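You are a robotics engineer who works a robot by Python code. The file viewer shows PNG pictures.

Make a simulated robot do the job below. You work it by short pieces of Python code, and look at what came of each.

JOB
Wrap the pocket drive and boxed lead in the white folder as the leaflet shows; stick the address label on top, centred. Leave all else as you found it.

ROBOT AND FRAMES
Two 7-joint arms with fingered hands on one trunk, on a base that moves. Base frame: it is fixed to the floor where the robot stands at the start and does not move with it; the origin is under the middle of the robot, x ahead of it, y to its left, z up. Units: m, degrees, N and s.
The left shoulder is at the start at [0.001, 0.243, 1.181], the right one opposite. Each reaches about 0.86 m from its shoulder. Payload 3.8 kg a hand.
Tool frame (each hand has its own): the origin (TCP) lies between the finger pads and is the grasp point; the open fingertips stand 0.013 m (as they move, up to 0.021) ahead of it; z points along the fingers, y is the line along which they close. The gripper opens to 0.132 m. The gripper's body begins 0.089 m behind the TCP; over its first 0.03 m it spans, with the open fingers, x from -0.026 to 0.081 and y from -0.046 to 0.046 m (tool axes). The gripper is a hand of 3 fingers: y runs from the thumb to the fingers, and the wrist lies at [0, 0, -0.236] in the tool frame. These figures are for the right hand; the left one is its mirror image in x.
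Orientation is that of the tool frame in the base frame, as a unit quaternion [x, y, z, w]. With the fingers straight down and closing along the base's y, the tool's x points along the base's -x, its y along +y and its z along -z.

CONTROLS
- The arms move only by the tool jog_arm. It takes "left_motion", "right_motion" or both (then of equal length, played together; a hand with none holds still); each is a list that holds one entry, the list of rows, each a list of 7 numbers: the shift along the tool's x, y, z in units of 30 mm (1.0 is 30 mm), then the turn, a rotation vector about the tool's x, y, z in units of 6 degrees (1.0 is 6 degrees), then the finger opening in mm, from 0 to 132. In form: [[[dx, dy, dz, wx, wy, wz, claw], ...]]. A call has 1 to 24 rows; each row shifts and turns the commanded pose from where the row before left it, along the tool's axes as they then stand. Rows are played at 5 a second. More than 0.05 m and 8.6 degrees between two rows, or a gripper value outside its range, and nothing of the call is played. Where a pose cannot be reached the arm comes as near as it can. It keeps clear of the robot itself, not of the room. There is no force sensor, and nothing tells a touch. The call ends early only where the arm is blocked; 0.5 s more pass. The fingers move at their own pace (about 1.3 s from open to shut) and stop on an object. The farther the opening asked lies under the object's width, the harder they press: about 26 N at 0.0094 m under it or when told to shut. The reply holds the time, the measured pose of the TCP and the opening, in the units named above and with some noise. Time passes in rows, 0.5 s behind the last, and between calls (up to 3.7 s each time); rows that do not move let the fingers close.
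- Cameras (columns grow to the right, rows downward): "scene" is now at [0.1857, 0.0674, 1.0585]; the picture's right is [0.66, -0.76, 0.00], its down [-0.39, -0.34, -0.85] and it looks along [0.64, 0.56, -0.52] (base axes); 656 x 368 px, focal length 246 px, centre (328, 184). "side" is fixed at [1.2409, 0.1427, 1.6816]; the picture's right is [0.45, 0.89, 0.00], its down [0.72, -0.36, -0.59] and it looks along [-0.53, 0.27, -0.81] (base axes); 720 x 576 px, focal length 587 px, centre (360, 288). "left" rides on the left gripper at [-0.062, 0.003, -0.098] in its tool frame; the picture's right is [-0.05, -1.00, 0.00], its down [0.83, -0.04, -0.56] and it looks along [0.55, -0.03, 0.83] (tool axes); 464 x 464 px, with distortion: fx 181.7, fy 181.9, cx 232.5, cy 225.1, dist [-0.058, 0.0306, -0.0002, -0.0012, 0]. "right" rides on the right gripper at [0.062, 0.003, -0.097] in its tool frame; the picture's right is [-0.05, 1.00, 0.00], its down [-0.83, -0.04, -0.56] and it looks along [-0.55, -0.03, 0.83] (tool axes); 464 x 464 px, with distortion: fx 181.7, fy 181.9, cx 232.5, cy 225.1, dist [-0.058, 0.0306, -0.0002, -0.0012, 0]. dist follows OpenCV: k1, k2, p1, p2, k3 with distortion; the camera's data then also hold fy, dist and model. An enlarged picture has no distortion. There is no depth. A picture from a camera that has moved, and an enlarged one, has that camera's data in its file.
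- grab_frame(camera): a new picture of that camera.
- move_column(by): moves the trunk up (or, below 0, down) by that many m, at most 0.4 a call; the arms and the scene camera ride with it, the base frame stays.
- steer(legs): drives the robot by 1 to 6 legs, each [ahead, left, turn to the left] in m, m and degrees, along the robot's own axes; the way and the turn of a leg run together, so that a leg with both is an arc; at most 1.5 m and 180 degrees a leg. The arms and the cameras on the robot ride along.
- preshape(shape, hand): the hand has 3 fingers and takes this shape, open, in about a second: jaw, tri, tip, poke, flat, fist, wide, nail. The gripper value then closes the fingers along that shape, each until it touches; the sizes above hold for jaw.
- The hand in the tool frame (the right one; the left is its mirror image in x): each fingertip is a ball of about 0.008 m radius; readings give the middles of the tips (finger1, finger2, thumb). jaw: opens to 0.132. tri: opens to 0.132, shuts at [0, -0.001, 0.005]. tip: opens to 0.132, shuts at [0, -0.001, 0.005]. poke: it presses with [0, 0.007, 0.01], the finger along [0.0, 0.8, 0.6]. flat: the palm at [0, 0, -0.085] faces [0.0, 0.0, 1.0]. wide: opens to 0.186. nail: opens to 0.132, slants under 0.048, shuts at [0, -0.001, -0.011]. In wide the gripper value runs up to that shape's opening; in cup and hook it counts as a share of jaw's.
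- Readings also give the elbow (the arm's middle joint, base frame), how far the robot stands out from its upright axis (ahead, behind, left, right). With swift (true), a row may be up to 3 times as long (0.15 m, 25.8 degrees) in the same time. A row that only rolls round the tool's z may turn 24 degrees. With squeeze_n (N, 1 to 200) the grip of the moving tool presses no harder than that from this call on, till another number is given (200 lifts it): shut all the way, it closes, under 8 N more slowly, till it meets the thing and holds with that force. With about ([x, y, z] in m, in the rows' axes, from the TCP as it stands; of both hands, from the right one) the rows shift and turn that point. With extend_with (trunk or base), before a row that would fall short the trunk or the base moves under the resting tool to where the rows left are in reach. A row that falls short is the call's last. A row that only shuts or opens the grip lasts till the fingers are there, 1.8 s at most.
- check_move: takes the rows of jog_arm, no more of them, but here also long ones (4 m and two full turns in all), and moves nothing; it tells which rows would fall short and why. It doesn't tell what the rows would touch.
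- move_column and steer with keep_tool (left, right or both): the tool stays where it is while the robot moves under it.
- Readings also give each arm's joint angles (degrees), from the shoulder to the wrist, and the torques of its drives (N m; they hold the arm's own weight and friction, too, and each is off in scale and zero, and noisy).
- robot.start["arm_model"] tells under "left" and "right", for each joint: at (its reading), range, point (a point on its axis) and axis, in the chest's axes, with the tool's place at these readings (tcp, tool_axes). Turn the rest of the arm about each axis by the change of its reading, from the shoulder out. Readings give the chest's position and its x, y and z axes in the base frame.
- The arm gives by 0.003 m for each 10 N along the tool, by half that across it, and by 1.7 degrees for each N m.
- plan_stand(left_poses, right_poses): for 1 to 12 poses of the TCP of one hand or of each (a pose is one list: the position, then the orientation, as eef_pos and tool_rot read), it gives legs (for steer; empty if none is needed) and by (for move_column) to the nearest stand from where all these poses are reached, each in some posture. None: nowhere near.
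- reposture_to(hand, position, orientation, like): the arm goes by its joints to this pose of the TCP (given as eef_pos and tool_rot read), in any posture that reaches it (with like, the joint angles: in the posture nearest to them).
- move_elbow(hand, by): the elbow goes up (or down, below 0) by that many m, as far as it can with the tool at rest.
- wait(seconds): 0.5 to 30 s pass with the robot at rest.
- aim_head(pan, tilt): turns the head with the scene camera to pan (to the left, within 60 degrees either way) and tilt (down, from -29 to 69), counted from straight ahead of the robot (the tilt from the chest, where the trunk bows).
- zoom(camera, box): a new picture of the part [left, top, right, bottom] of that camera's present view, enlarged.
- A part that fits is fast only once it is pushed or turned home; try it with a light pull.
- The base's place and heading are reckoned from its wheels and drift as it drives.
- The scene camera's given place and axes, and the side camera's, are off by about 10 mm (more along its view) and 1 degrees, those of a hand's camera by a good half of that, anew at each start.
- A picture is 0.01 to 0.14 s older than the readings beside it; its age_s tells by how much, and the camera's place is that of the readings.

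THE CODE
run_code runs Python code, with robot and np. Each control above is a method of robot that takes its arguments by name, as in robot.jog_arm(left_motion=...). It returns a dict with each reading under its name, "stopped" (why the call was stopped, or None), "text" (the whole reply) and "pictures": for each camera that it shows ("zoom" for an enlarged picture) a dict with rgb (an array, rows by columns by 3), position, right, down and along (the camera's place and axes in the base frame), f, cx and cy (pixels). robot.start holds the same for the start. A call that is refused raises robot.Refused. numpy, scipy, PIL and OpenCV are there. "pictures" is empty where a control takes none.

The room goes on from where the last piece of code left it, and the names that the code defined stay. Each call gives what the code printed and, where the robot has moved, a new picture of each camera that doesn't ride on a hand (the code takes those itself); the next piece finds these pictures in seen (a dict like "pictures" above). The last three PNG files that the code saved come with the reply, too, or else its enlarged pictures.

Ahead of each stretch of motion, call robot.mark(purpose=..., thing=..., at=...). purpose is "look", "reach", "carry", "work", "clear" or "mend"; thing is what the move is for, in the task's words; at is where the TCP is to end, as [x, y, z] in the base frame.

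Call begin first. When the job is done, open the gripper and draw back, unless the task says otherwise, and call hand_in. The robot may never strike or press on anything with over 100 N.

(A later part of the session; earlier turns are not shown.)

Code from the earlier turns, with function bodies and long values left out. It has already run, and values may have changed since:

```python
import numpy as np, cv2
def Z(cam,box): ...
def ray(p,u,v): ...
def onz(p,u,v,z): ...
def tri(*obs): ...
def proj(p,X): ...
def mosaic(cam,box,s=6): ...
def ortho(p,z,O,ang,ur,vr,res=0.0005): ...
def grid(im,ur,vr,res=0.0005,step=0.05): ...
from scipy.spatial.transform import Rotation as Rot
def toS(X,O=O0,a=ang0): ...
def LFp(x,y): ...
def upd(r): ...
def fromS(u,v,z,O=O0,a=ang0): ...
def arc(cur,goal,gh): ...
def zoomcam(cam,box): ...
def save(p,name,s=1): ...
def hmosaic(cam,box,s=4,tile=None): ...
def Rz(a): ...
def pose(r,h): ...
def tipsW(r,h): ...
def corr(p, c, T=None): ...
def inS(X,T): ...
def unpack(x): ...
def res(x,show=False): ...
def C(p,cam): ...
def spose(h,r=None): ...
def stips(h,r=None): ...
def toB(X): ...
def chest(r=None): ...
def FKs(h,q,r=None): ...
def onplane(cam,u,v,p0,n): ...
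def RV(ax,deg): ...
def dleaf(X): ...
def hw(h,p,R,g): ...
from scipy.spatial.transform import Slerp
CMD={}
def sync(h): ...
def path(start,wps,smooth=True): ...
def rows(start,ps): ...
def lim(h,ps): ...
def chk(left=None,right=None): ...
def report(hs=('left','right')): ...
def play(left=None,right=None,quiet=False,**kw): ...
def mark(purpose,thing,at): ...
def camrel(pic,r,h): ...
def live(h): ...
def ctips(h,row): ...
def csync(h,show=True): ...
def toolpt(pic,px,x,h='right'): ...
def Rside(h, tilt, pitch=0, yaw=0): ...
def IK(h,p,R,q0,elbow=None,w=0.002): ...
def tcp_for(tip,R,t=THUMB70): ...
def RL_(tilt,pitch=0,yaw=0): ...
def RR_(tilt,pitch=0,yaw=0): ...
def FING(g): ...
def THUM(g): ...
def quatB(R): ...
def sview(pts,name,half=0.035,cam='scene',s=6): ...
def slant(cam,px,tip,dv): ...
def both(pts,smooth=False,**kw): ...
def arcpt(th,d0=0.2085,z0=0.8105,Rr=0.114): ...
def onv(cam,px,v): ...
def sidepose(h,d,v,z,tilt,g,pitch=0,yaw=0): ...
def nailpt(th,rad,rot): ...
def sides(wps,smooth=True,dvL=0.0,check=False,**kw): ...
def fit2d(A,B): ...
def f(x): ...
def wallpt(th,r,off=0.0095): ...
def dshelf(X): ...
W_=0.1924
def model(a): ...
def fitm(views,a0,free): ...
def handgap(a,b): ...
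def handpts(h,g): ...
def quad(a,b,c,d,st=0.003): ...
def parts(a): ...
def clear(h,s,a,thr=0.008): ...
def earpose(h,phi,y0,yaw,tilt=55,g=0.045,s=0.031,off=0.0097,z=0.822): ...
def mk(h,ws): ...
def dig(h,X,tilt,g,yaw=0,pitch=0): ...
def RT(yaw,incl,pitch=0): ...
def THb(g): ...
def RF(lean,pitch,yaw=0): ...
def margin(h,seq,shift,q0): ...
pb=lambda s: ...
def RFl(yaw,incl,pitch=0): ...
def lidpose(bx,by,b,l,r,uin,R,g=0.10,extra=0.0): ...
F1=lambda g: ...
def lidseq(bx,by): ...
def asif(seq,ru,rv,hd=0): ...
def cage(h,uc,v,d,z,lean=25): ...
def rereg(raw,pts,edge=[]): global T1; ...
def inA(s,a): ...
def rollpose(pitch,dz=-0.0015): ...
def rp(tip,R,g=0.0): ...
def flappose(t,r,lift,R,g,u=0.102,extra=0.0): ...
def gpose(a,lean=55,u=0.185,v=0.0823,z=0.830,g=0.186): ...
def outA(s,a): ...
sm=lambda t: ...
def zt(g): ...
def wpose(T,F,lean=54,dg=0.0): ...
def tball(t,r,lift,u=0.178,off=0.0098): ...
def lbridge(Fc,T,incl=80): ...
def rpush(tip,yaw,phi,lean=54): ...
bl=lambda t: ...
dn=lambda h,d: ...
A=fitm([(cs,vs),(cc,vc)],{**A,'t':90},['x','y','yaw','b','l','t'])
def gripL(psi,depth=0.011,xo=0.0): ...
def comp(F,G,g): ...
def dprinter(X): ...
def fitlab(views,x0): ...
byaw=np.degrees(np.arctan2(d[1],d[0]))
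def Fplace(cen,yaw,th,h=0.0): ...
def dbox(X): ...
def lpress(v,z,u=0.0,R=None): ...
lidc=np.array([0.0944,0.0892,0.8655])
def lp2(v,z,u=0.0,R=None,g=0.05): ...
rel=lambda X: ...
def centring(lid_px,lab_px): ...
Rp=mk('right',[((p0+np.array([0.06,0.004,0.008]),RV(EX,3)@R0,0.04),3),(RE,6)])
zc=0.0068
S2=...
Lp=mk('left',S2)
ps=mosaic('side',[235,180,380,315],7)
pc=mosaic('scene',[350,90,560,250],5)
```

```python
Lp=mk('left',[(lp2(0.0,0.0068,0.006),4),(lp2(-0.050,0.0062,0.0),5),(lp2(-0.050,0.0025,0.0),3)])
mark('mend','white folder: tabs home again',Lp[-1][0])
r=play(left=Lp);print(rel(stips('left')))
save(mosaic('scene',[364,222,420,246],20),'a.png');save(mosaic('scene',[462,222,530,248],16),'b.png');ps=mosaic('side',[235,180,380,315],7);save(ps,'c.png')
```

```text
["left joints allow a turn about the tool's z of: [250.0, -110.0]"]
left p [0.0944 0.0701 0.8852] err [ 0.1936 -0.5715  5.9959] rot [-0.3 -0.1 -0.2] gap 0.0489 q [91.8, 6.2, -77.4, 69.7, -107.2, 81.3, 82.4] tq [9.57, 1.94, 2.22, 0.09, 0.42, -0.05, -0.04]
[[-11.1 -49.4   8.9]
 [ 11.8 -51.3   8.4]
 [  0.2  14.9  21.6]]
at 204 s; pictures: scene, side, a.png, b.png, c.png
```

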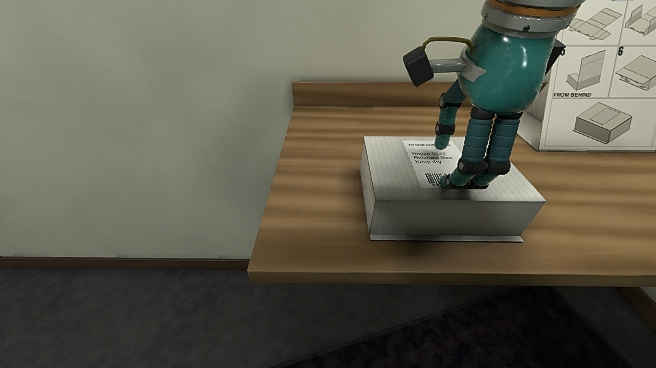

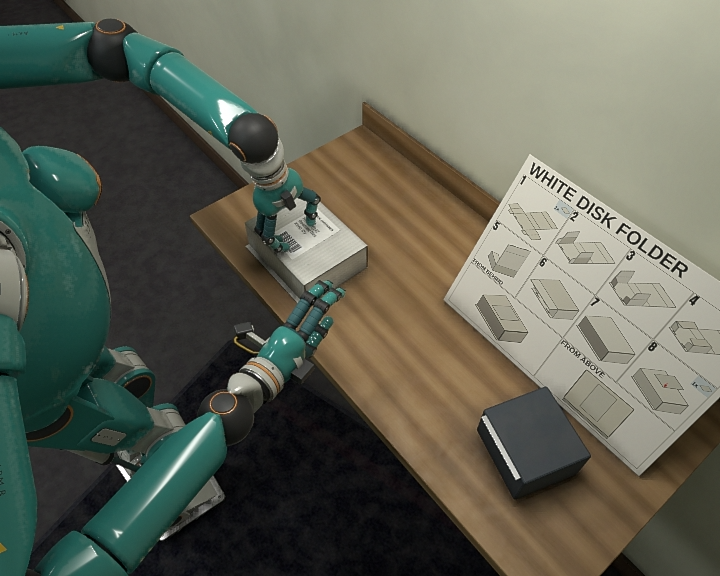

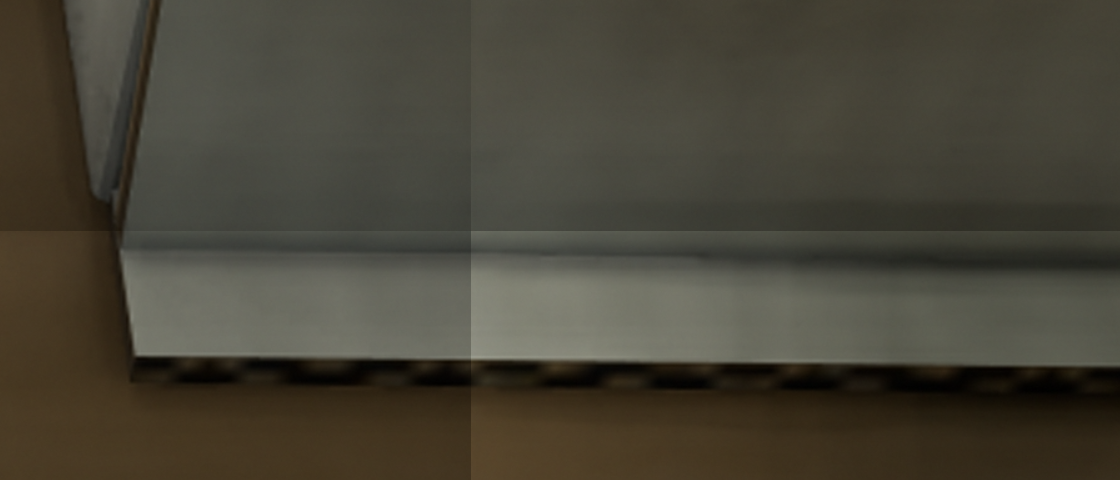

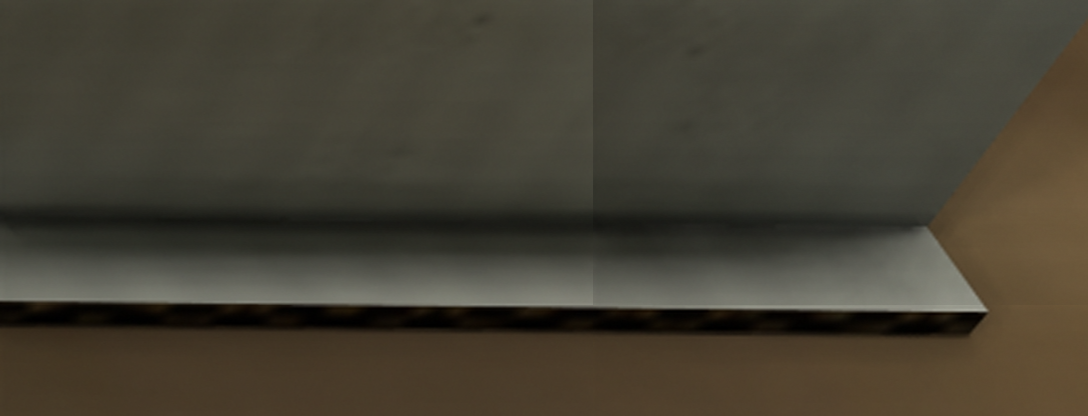

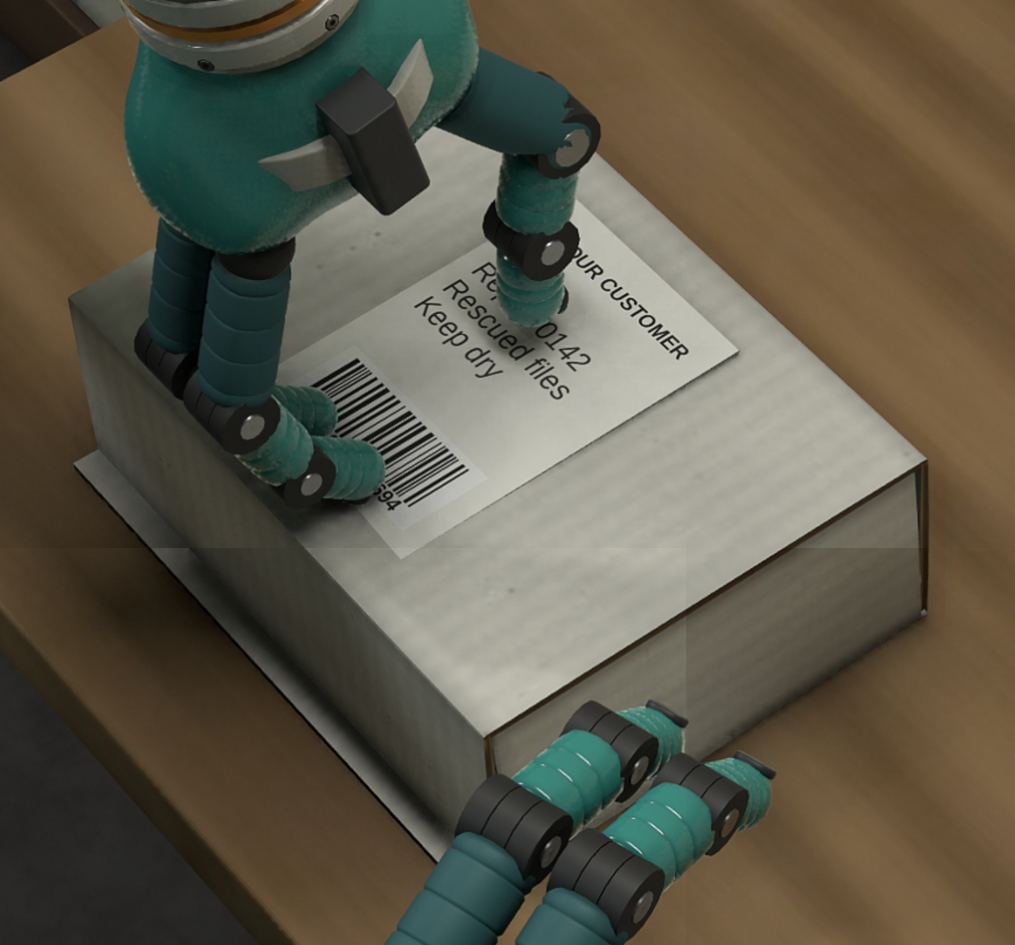

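```python
A={**A,'x':lidc[0]-W_/2,'y':0.0078,'yaw':byaw,'b':89,'l':91,'t':88,'wL':90,'wR':90,'fL':90,'fR':90}
m=model(A);print(m['Llip'],m['Lc2'],m['Lc3'],m['Lend'])
cs=C(ps,'side');print(onz(cs,75,465,0.8035),proj(cs,m['Llip']),proj(cs,m['Rback']),proj(cs,m['Rc2']))
print([bl(t) for t in stips('left')])
LB0=lbridge([0.096,0.034,0.8762],[0.112,0.160,0.880],incl=80)
LB1=lbridge([0.096,0.036,0.8760],[0.117,0.1665,0.866],incl=78)
LB=lbridge([0.096,0.037,0.8752],[0.119,0.1620,0.851],incl=78)
for s in (LB0,LB1,LB): print(s[0].round(4),round(s[2],3),[(s[0]+s[1]@np.array([x,s[2]/2+0.008,0.005])).round(4) for x in (-0.012,0.012)])
Lp=mk('left',[(inA(LB0,A),5),(inA(LB1,A),2),(inA(LB,A),3)])
print([bl(p+R@np.array([-0.012,g/2+0.008,0.005])) for p,R,g in Lp]);print([bl(p+R@THb(g)) for p,R,g in Lp])
def tpush(tip,R,g=0.07): return inA((np.array(tip)-R@THb(g),R,g),A)
for R in (RF(20,50,-3),RF(25,45,0),RF(15,52,0)):
    s=tpush([0.150,0.004,0.820],R);pre=tpush([0.156,-0.02,0.828],R)
    X,rr=hw('right',*s);dd=dbox(X)-rr
    print(round(handgap(inA(LB,A),s),3),[(int(i),round(dd[i]*1000,1)) for i in np.where(dd<0.008)[0]],round((dshelf(X)-rr).min(),3),np.degrees(Rot.from_matrix(R@CMD['right'][1].T).magnitude()).round(0),(s[0]-s[1][:,2]*0.236).round(3))
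    Rp=mk('right',[(pre,10),(s,3)]);chk(left=Lp+[Lp[-1]]*3,right=Rp)
```

```text
[-0.0021  0.0082  0.8035] [-0.0015  0.1591  0.8653] [-0.0021  0.0193  0.8641] [-0.0021  0.0184  0.8043]
[-0.0018  0.0077  0.8035] [ 75.8658 463.302 ] [921.9193 610.8331] [921.5196 463.5567]
[array([0.0851, 0.032 , 0.8744]), array([0.108 , 0.0301, 0.8739]), array([0.0964, 0.0963, 0.8871])]
[0.1032 0.097  0.8825] 0.111 [array([0.0844, 0.0358, 0.8736]), array([0.1078, 0.0327, 0.8778])]
[0.1056 0.1017 0.8754] 0.116 [array([0.0845, 0.0379, 0.873 ]), array([0.1078, 0.0345, 0.878 ])]
[0.1067 0.1005 0.8674] 0.113 [array([0.0845, 0.0388, 0.8722]), array([0.1078, 0.0355, 0.8771])]
[array([0.085 , 0.0349, 0.8692]), array([0.0854, 0.037 , 0.8703]), array([0.0855, 0.038 , 0.8713]), array([0.0852, 0.0376, 0.8724]), array([0.0844, 0.0358, 0.8736]), array([0.0847, 0.0376, 0.874 ]), array([0.0845, 0.0379, 0.873 ]), array([0.0847, 0.0385, 0.8725]), array([0.0847, 0.0389, 0.8722]), array([0.0845, 0.0388, 0.8722])]
[array([0.0987, 0.1119, 0.8833]), array([0.1016, 0.1261, 0.8837]), array([0.1047, 0.139 , 0.8833]), array([0.1082, 0.1504, 0.8822]), array([0.1119, 0.1602, 0.8807]), array([0.1145, 0.1645, 0.8745]), array([0.1169, 0.1668, 0.8667]), array([0.1178, 0.1658, 0.8613]), array([0.1185, 0.1644, 0.8562]), array([0.1189, 0.1624, 0.8516])]
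0.044 [(18, np.float64(3.6)), (19, np.float64(7.1)), (36, np.float64(-4.1)), (37, np.float64(-0.3)), (38, np.float64(3.5)), (39, np.float64(7.3))] 0.01 37.0 [ 0.203 -0.148  0.996]
every row is in reach
left fingertips at the last pose, as now bent (base frame): [[0.533, 0.358, 0.867], [0.556, 0.359, 0.872], [0.541, 0.423, 0.857]]
right fingertips at the last pose, as now bent (base frame): [[0.605, 0.361, 0.881], [0.627, 0.365, 0.874], [0.605, 0.31, 0.823]]
0.048 [(0, np.float64(5.9)), (18, np.float64(-4.2)), (19, np.float64(-0.8)), (20, np.float64(2.6)), (21, np.float64(6.0)), (36, np.float64(-4.1)), (37, np.float64(-0.5)), (38, np.float64(3.1)), (39, np.float64(6.7))] 0.01 41.0 [ 0.232 -0.128  1.002]
every row is in reach
left fingertips at the last pose, as now bent (base frame): [[0.533, 0.358, 0.867], [0.556, 0.359, 0.872], [0.541, 0.423, 0.857]]
right fingertips at the last pose, as now bent (base frame): [[0.604, 0.366, 0.875], [0.626, 0.371, 0.867], [0.605, 0.31, 0.823]]
0.036 [(36, np.float64(-4.2)), (37, np.float64(-0.3)), (38, np.float64(3.5)), (39, np.float64(7.4))] 0.01 33.0 [ 0.194 -0.151  0.996]
right hand would fall short: row 12 (row 12: joint 5 at its end (1 is at the shoulder); short by 0.004 m and 0.0 degrees; another posture of the arm reaches the last pose; with extend_with the robot looks for a place from which the rows are in reach)
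left fingertips at the last pose, as now bent (base frame): [[0.533, 0.358, 0.867], [0.556, 0.359, 0.872], [0.541, 0.423, 0.857]]
right fingertips at the last pose, as now bent (base frame): [[0.598, 0.357, 0.883], [0.621, 0.363, 0.878], [0.605, 0.309, 0.823]]
at 204 s; pictures: scene, side
```

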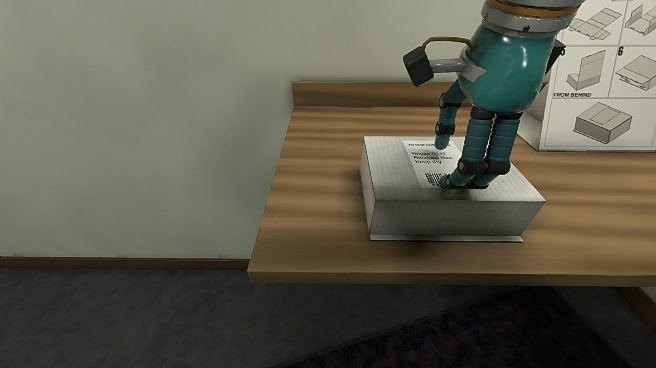

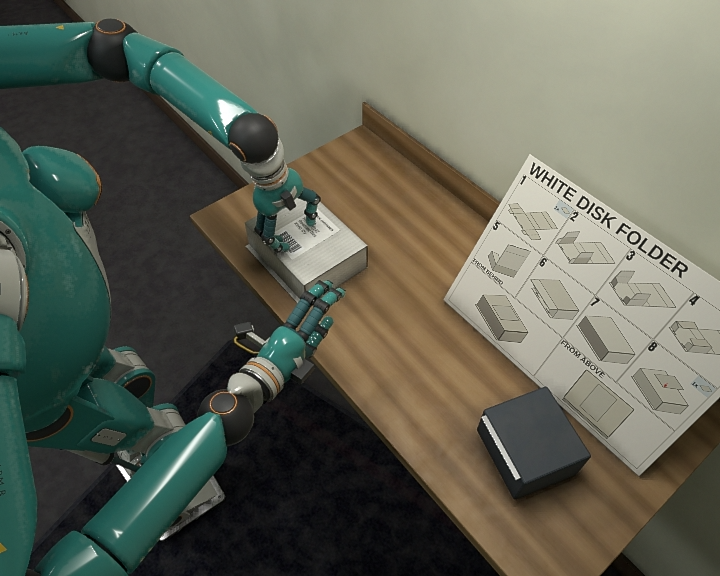

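```python
F2=lambda g:np.array([-0.012,g/2+0.008,0.005])
Lp0=mk('left',[(inA(LB0,A),6),(inA(LB1,A),2),(inA(LB,A),3)])
f0=CMD['left'][0]+CMD['left'][1]@F2(0.05);f1=Lp0[-1][0]+Lp0[-1][1]@F2(Lp0[-1][2])
Lp=[]
for i,(p,R,g) in enumerate(Lp0):
    t=(i+1)/len(Lp0);f=f0+(f1-f0)*t;f[2]=np.interp(i,[-1,1,5,10],[f0[2],0.8735,0.8735,0.8725]);Lp.append((f-R@F2(g),R,g))
Rt=RF(20,50,-3)
pre=tpush([0.146,-0.022,0.830],Rt,0.08);s1=tpush([0.138,0.0065,0.8205],Rt,0.08)
Rp=mk('right',[((np.array([0.235,-0.012,0.915]),Slerp([0,1],Rot.from_matrix([CMD['right'][1],pre[1]]))(0.45).as_matrix(),0.072),5),(pre,6),(tpush([0.139,-0.004,0.821],Rt,0.08),2),(s1,3)])
print([round((dbox(hw('right',*s)[0])-hw('right',*s)[1]).min(),3) for s in Rp],min(handgap(Lp[min(i,10)],s) for i,s in enumerate(Rp)),lim('left',Lp),lim('right',Rp))
t_=robot.check_move(left_motion=[rows(CMD['left'],Lp+[Lp[-1]]*5)],right_motion=[rows(CMD['right'],Rp)])['text'];print(t_)
if t_.startswith('every') and min((dbox(hw('right',*s)[0])-hw('right',*s)[1]).min() for s in Rp[:11])>0.004:
    mark('mend','white folder: tabs home again',s1[0])
    r=play(left=Lp,right=Rp);print('left',[bl(t) for t in stips('left')],'right',[bl(t) for t in stips('right')])
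    save(mosaic('scene',[364,222,420,246],20),'a.png');save(mosaic('scene',[350,90,560,260],5),'b.png');ps=mosaic('side',[235,180,380,315],7);save(ps,'c.png')
```

```text
[np.float64(0.094), np.float64(0.081), np.float64(0.069), np.float64(0.058), np.float64(0.048), np.float64(0.04), np.float64(0.035), np.float64(0.032), np.float64(0.029), np.float64(0.026), np.float64(0.021), np.float64(0.013), np.float64(0.004), np.float64(-0.001), np.float64(-0.005), np.float64(-0.007)] 0.035986612116081854 (np.float64(0.0065), np.float64(3.31), 11) (np.float64(0.018), np.float64(3.36), 16)
right hand would fall short: row 8 (row 8: joint 4, 5 at its end (1 is at the shoulder); short by 0.009 m and 2.0 degrees; another posture of the arm reaches the last pose; with extend_with the robot looks for a place from which the rows are in reach)
left fingertips at the last pose, as now bent (base frame): [[0.533, 0.357, 0.867], [0.556, 0.358, 0.872], [0.541, 0.423, 0.857]]
right fingertips at the last pose, as now bent (base frame): [[0.593, 0.364, 0.885], [0.616, 0.368, 0.878], [0.594, 0.313, 0.828]]
at 204 s; pictures: scene, side
```

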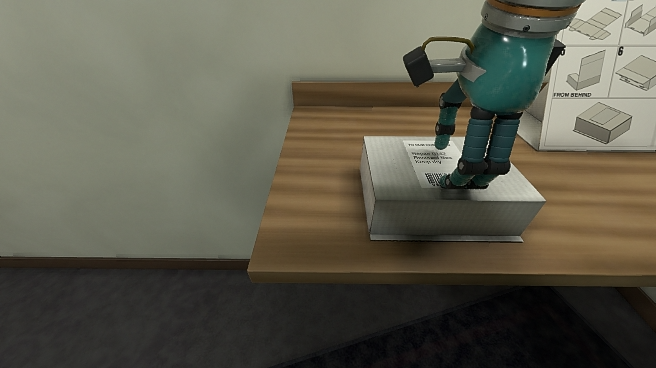

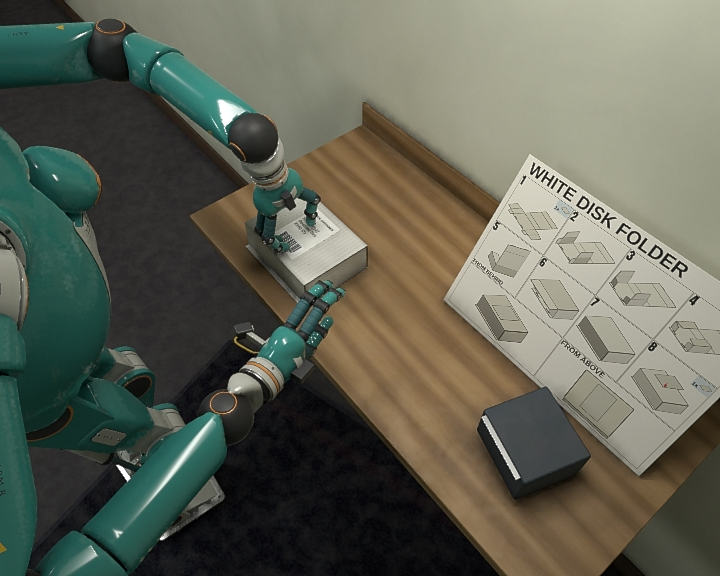

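```python
done=False
for Rt in (RF(21,49,8),RF(23,47,14)):
    pre=tpush([0.153,-0.018,0.830],Rt,0.085);s1=tpush([0.145,0.0065,0.8205],Rt,0.085)
    Rp=mk('right',[((np.array([0.235,0.002,0.912]),Slerp([0,1],Rot.from_matrix([CMD['right'][1],pre[1]]))(0.6).as_matrix(),0.08),5),(pre,6),(tpush([0.146,-0.004,0.821],Rt,0.085),2),(s1,3)])
    cb=[round((dbox(hw('right',*s)[0])-hw('right',*s)[1]).min(),3) for s in Rp];hg=min(handgap(Lp[min(i,10)],s) for i,s in enumerate(Rp))
    X,rr=hw('right',*s1);print(cb,hg,(dbox(X)-rr)[:36].min())
    t_=robot.check_move(left_motion=[rows(CMD['left'],Lp+[Lp[-1]]*5)],right_motion=[rows(CMD['right'],Rp)])['text'];print(t_.split('\n')[0])
    if t_.startswith('every') and min(cb[:11])>0.004 and hg>0.012 and (dbox(X)-rr)[:36].min()>0.003:
        mark('mend','white folder: tabs home again',s1[0])
        r=play(left=Lp,right=Rp);print('left',[bl(t) for t in stips('left')],'right',[bl(t) for t in stips('right')])
        save(mosaic('scene',[364,222,420,246],20),'a.png');save(mosaic('scene',[350,90,560,260],5),'b.png');ps=mosaic('side',[235,180,380,315],7);save(ps,'c.png');break
```

```text
[np.float64(0.092), np.float64(0.078), np.float64(0.065), np.float64(0.053), np.float64(0.042), np.float64(0.033), np.float64(0.026), np.float64(0.024), np.float64(0.023), np.float64(0.021), np.float64(0.018), np.float64(0.011), np.float64(0.004), np.float64(-0.001), np.float64(-0.004), np.float64(-0.007)] 0.03457514387174013 0.013179686280014398
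every row is in reach
["left joints allow a turn about the tool's z of: [200.0, -140.0]", "right joints allow a turn about the tool's z of: [210.0, -150.0]"]
left p [0.1055 0.1069 0.8703] err [ 0.4953 -1.3285  2.5979] rot [ 2.  -0.4  0.6] gap 0.1132 q [94.2, -11.0, -65.6, 13.0, -87.6, 83.3, 30.4] tq [14.44, 2.73, 2.06, 1.65, 0.63, 0.15, 0.04]
right p [0.1529 0.0452 0.8605] err [-0.4289 -1.1303  1.7389] rot [-0.2  0.1  0. ] gap 0.0844 q [78.7, 76.4, -115.3, 132.8, 163.9, 45.2, -43.0] tq [12.45, 4.96, 3.96, 0.46, -0.63, 1.03, -0.03]
left [array([0.0852, 0.0362, 0.8731]), array([0.1084, 0.0341, 0.8778]), array([0.1195, 0.1639, 0.8559])] right [array([0.1505, 0.0745, 0.8966]), array([0.1739, 0.0774, 0.8888]), array([0.144 , 0.0039, 0.8211])]
at 208 s; pictures: scene, side, a.png, b.png, c.png
```

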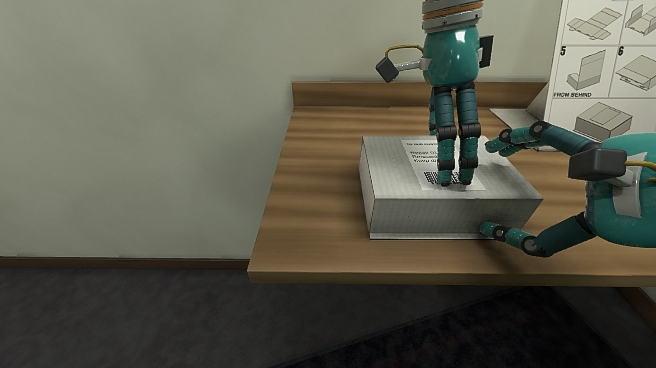

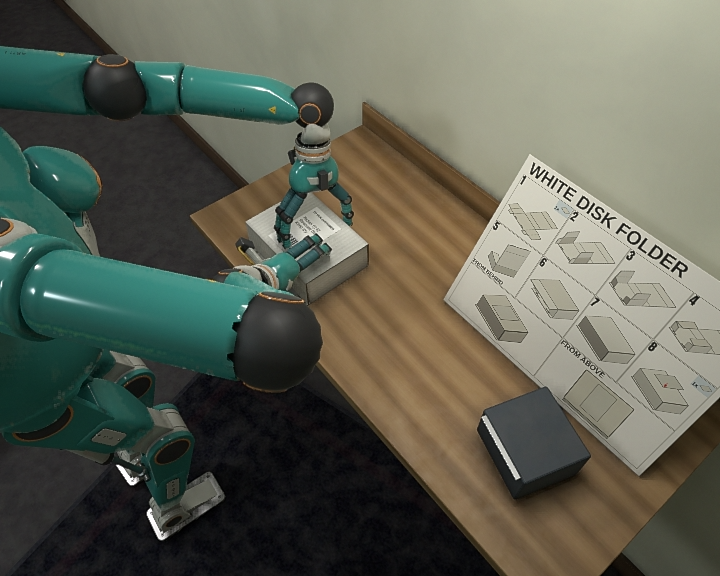

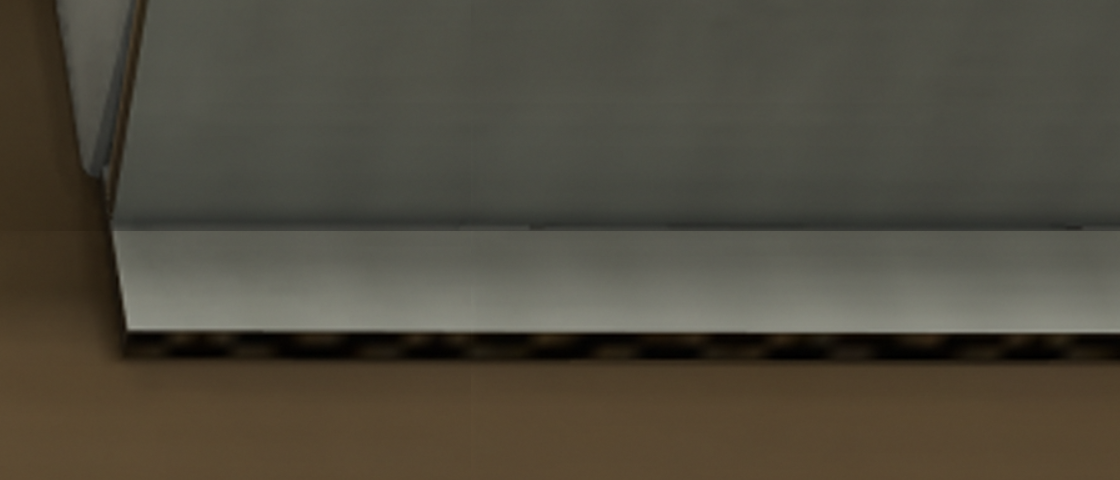

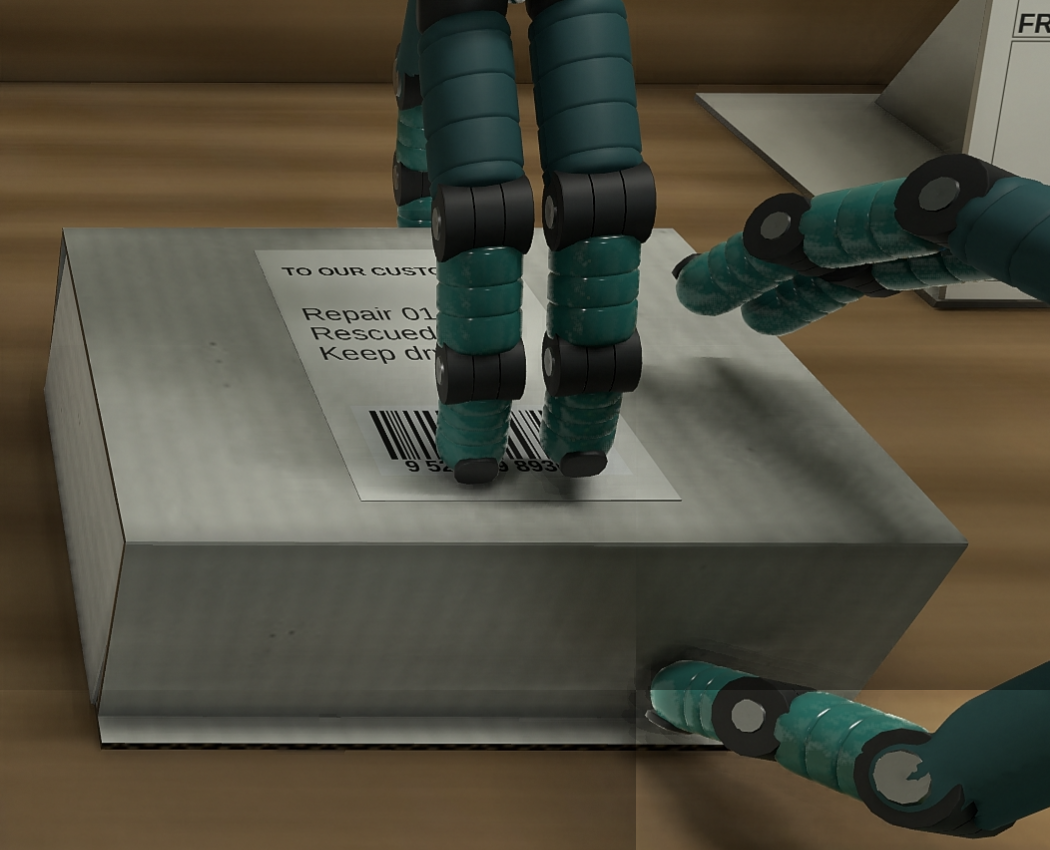

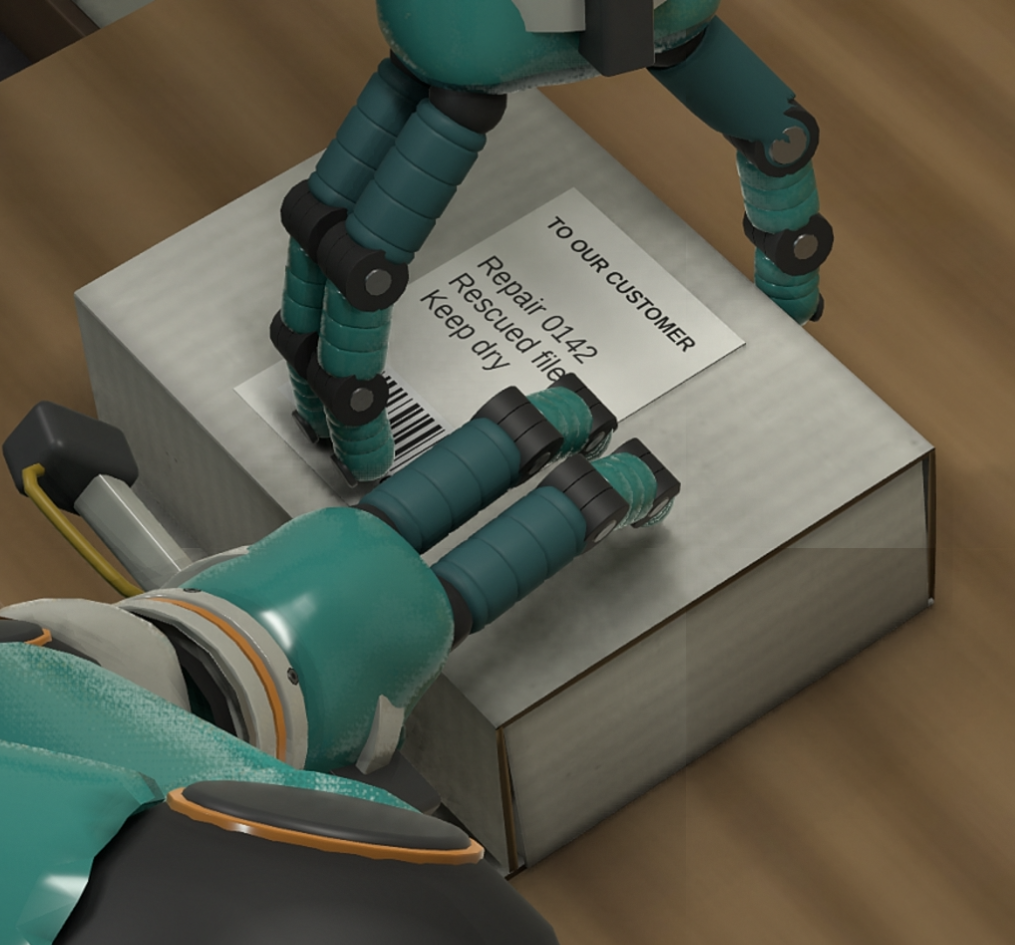

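```python
s2=tpush([0.145,0.0120,0.8200],Rt,0.085)
r=play(right=mk('right',[(s2,3)]));report(['left']);print('left',[bl(t) for t in stips('left')],'right',[bl(t) for t in stips('right')])
save(mosaic('scene',[364,216,428,244],18),'a.png');save(mosaic('scene',[350,90,560,260],5),'b.png');ps=mosaic('side',[235,180,380,315],7);save(ps,'c.png')
```

```text
["right joints allow a turn about the tool's z of: [210.0, -150.0]"]
right p [0.1535 0.0482 0.8591] err [ 0.1347 -3.6869  0.8389] rot [-0.6  0.2  0.3] gap 0.0852 q [79.1, 76.1, -115.3, 132.2, 164.7, 44.3, -43.2] tq [13.28, 5.48, 4.25, -0.18, -0.87, 1.32, 0.0]
left p [0.1053 0.1088 0.8706] err [0.2256 0.5839 2.8979] rot [ 2.1 -0.5  0.7] gap 0.1129 q [94.1, -10.6, -65.7, 13.7, -87.7, 83.2, 30.9] tq [14.35, 1.47, 2.22, 2.32, 1.05, 0.51, -0.1]
left [array([0.0861, 0.0392, 0.8728]), array([0.1082, 0.036 , 0.878 ]), array([0.1191, 0.1659, 0.8563])] right [array([0.151 , 0.0777, 0.8949]), array([0.1743, 0.0806, 0.8871]), array([0.1447, 0.0065, 0.82  ])]
at 209 s; pictures: scene, side, a.png, b.png, c.png
```

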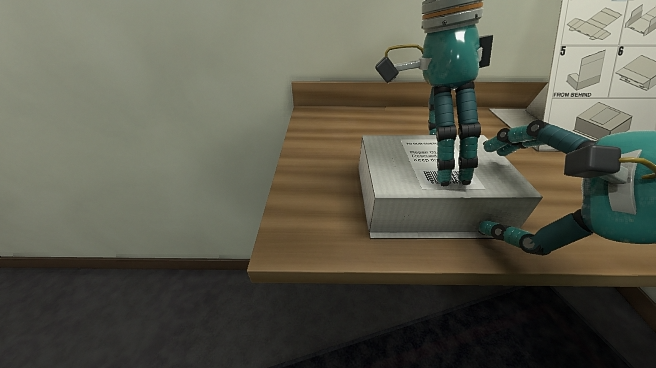

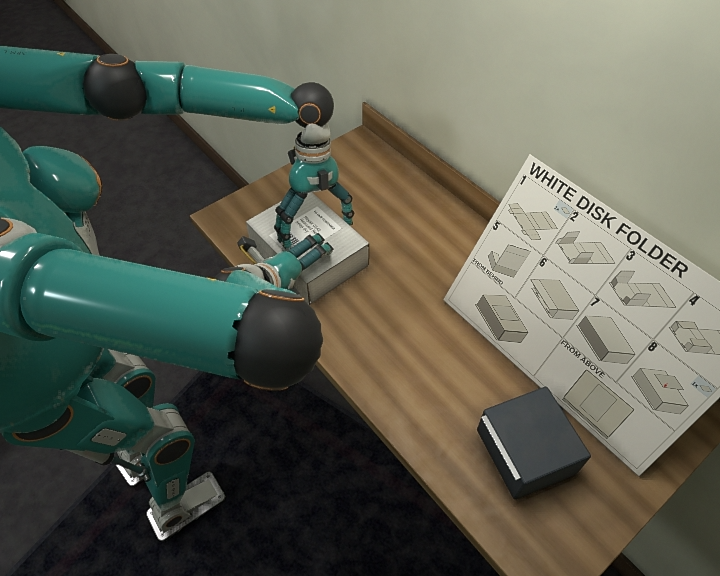

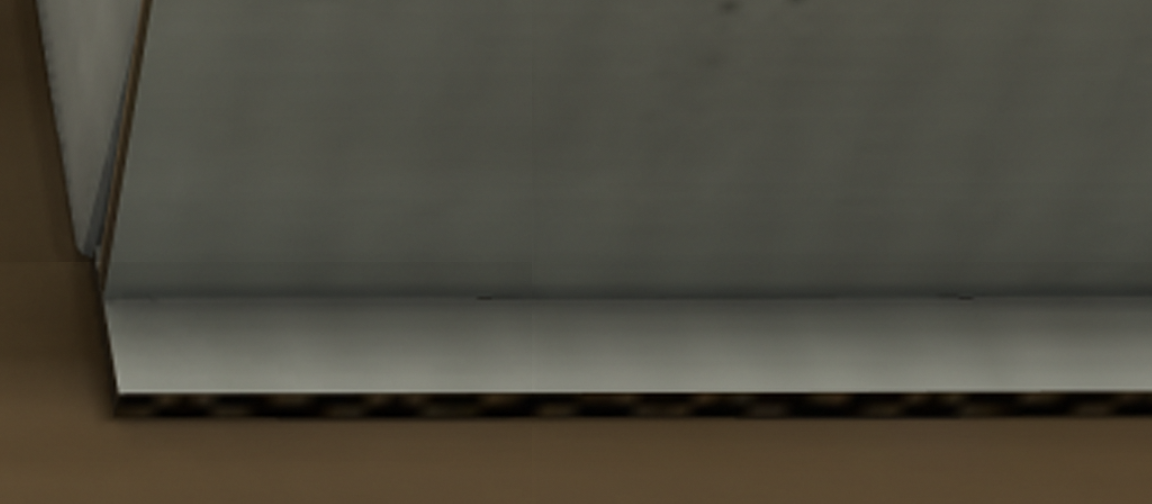

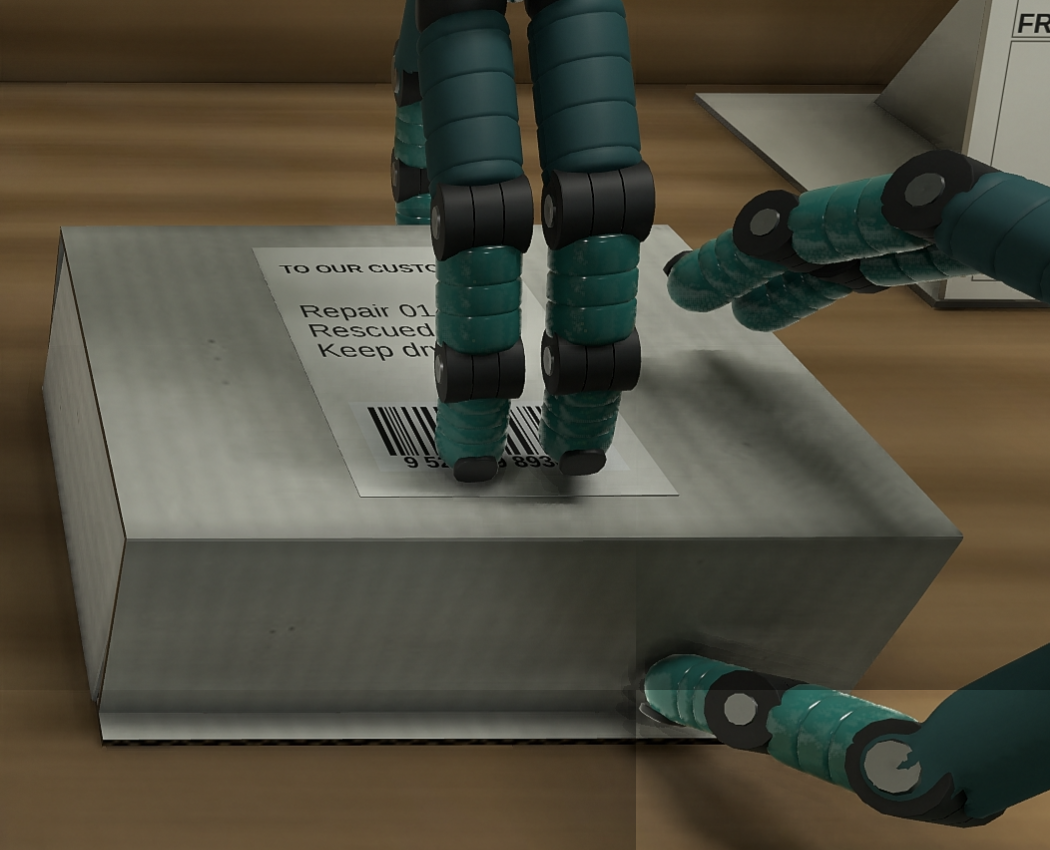

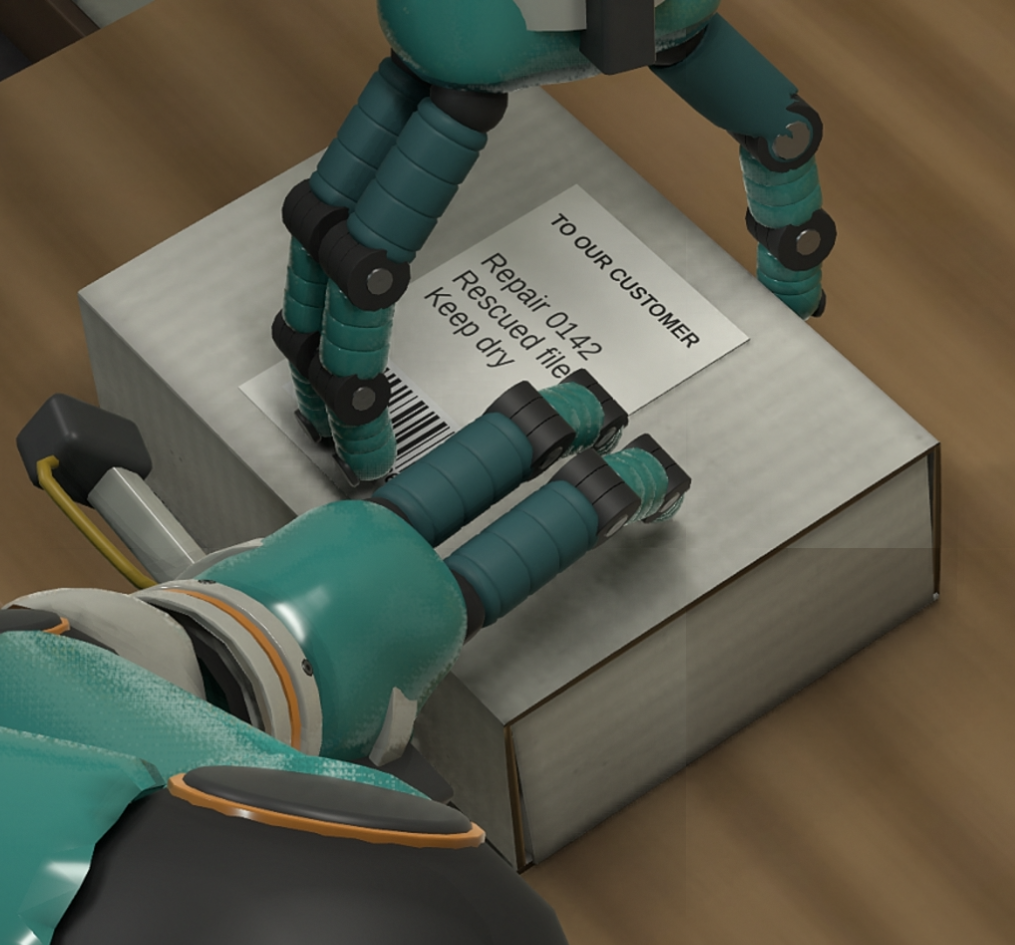

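```python
s3=tpush([0.145,0.0165,0.8195],Rt,0.085)
pL,RL0,gL=CMD['left']
r=play(left=mk('left',[((pL+np.array([0,-0.003,0]),RL0,gL),3)]),right=mk('right',[(s3,3)]));print('left',[bl(t) for t in stips('left')],'right',[bl(t) for t in stips('right')])
save(mosaic('scene',[364,216,428,244],18),'a.png');save(mosaic('scene',[350,90,560,260],5),'b.png');ps=mosaic('side',[235,180,380,315],7);save(ps,'c.png')
```

```text
["left joints allow a turn about the tool's z of: [200.0, -140.0]", "right joints allow a turn about the tool's z of: [210.0, -150.0]"]
left p [0.1033 0.1086 0.8716] err [-1.7841  3.3371  3.8979] rot [ 2.4 -0.5  1. ] gap 0.113 q [92.8, -7.7, -67.1, 20.2, -87.5, 82.7, 34.5] tq [13.71, -1.23, 2.83, 2.97, 1.83, 1.28, -0.16]
right p [0.1529 0.051  0.8579] err [-0.4594 -5.3813  0.1389] rot [-1.1  0.2  0.5] gap 0.0852 q [80.8, 75.6, -116.9, 131.4, 164.8, 43.5, -42.0] tq [13.88, 4.64, 4.81, -1.15, -0.87, 2.03, -0.04]
left [array([0.0843, 0.0388, 0.8735]), array([0.1065, 0.0357, 0.8787]), array([0.1164, 0.1667, 0.8576])] right [array([0.1502, 0.0807, 0.8934]), array([0.1736, 0.0837, 0.8855]), array([0.1445, 0.01  , 0.8193])]
at 210 s; pictures: scene, side, a.png, b.png, c.png
```

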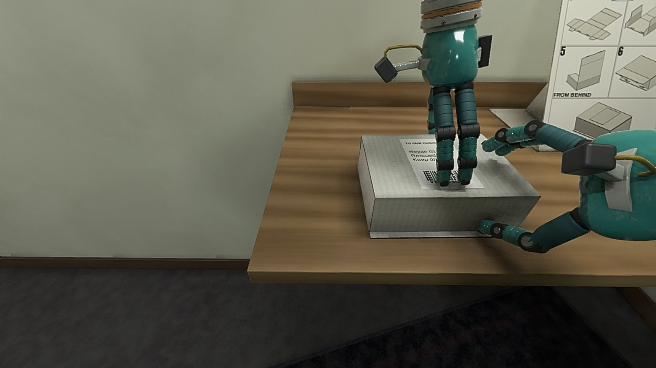

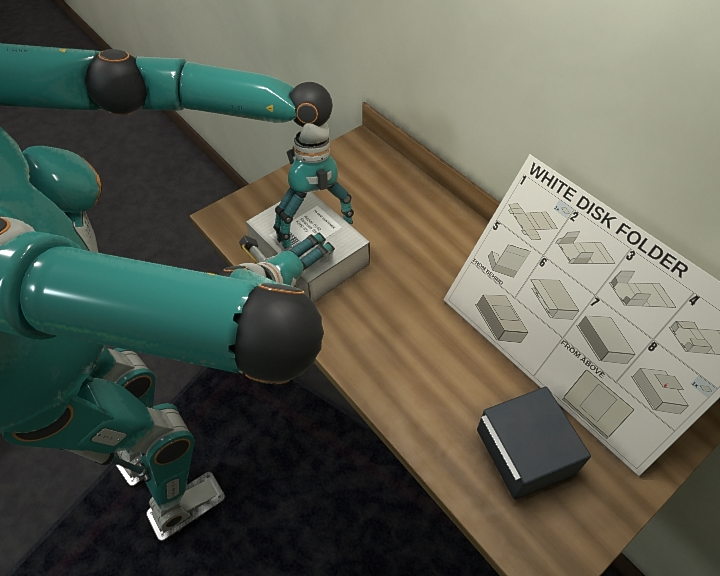

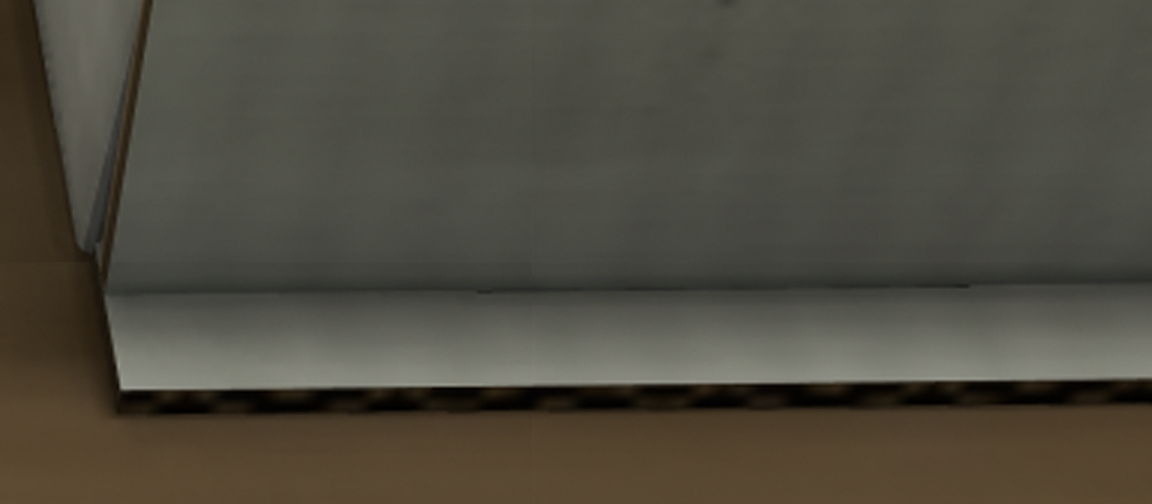

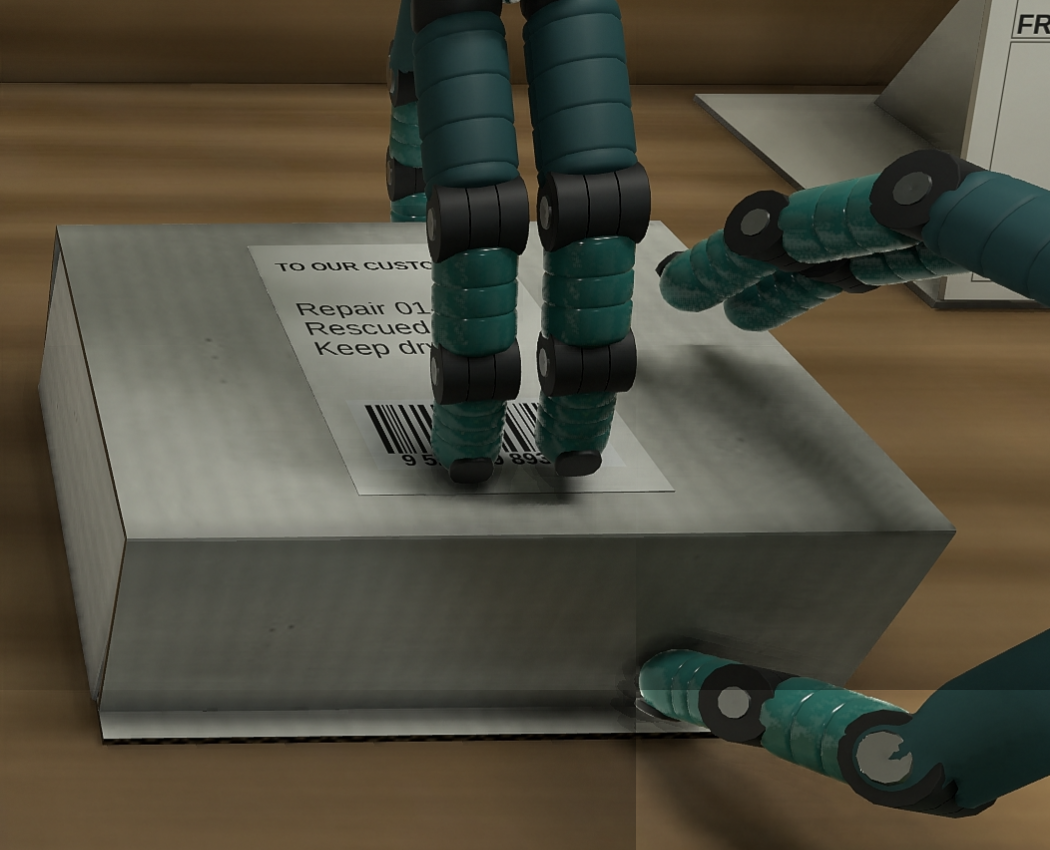

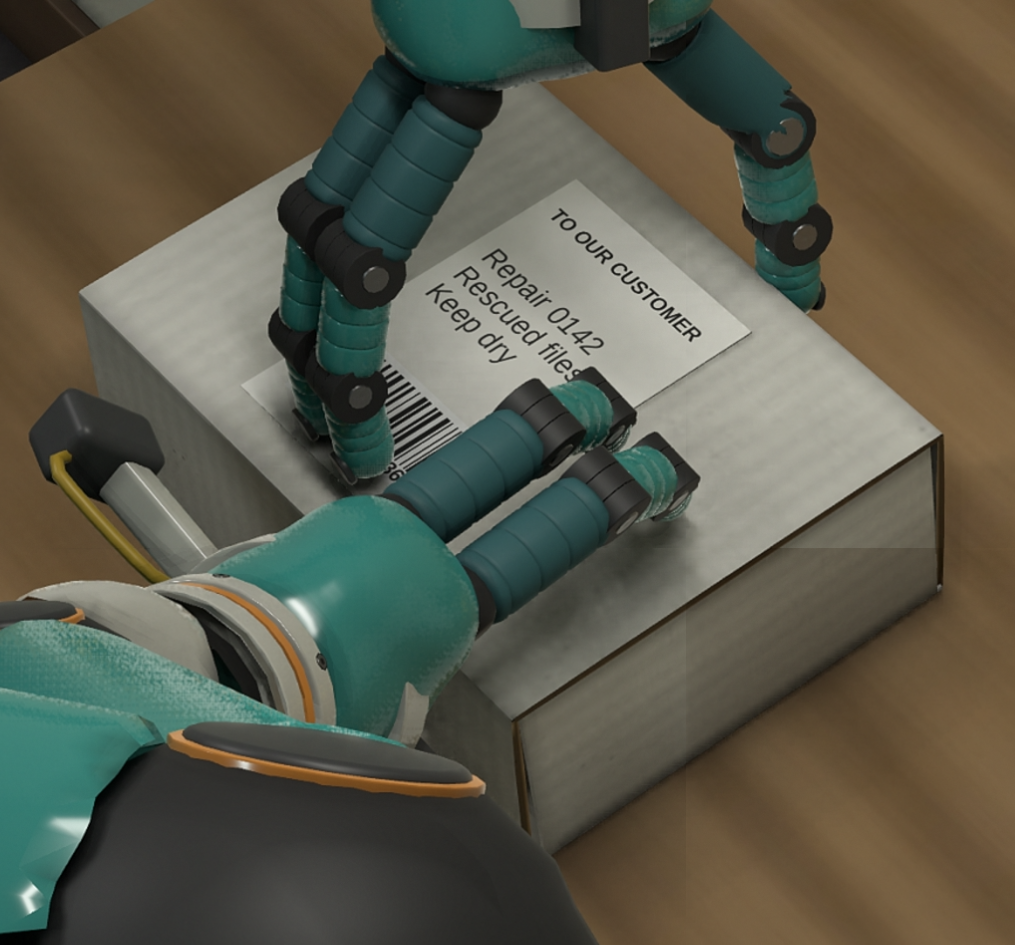

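```python
s4=tpush([0.144,0.0220,0.8190],Rt,0.085)
pL,RL0,gL=CMD['left']
r=play(left=mk('left',[((pL+np.array([0.002,-0.005,-0.001]),RL0,gL),3)]),right=mk('right',[(s4,3)]));print('left',[bl(t) for t in stips('left')],'right',[bl(t) for t in stips('right')])
save(mosaic('scene',[364,216,428,244],18),'a.png');save(mosaic('scene',[350,90,560,260],5),'b.png');ps=mosaic('side',[235,180,380,315],7);save(ps,'c.png')
```

```text
["left joints allow a turn about the tool's z of: [210.0, -130.0]", "right joints allow a turn about the tool's z of: [210.0, -150.0]"]
left p [0.1036 0.106  0.8717] err [-3.457   5.7948  4.9979] rot [ 2.9 -0.6  1.4] gap 0.1126 q [91.6, -6.0, -66.3, 24.7, -89.4, 82.6, 37.4] tq [11.44, -5.58, 3.36, 4.71, 3.05, 2.14, -0.26]
right p [0.1516 0.0544 0.8573] err [-0.7455 -7.5079  0.0389] rot [-1.8  0.1  0.8] gap 0.0854 q [83.1, 74.9, -119.0, 130.6, 165.4, 42.4, -40.8] tq [16.25, 3.97, 6.81, -2.39, -1.22, 2.95, -0.05]
left [array([0.085 , 0.0357, 0.8729]), array([0.1073, 0.0331, 0.8782]), array([0.117 , 0.1664, 0.8591])] right [array([0.1487, 0.0845, 0.8923]), array([0.1721, 0.0875, 0.8845]), array([0.1424, 0.011 , 0.8183])]
at 211 s; pictures: scene, side, a.png, b.png, c.png
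```

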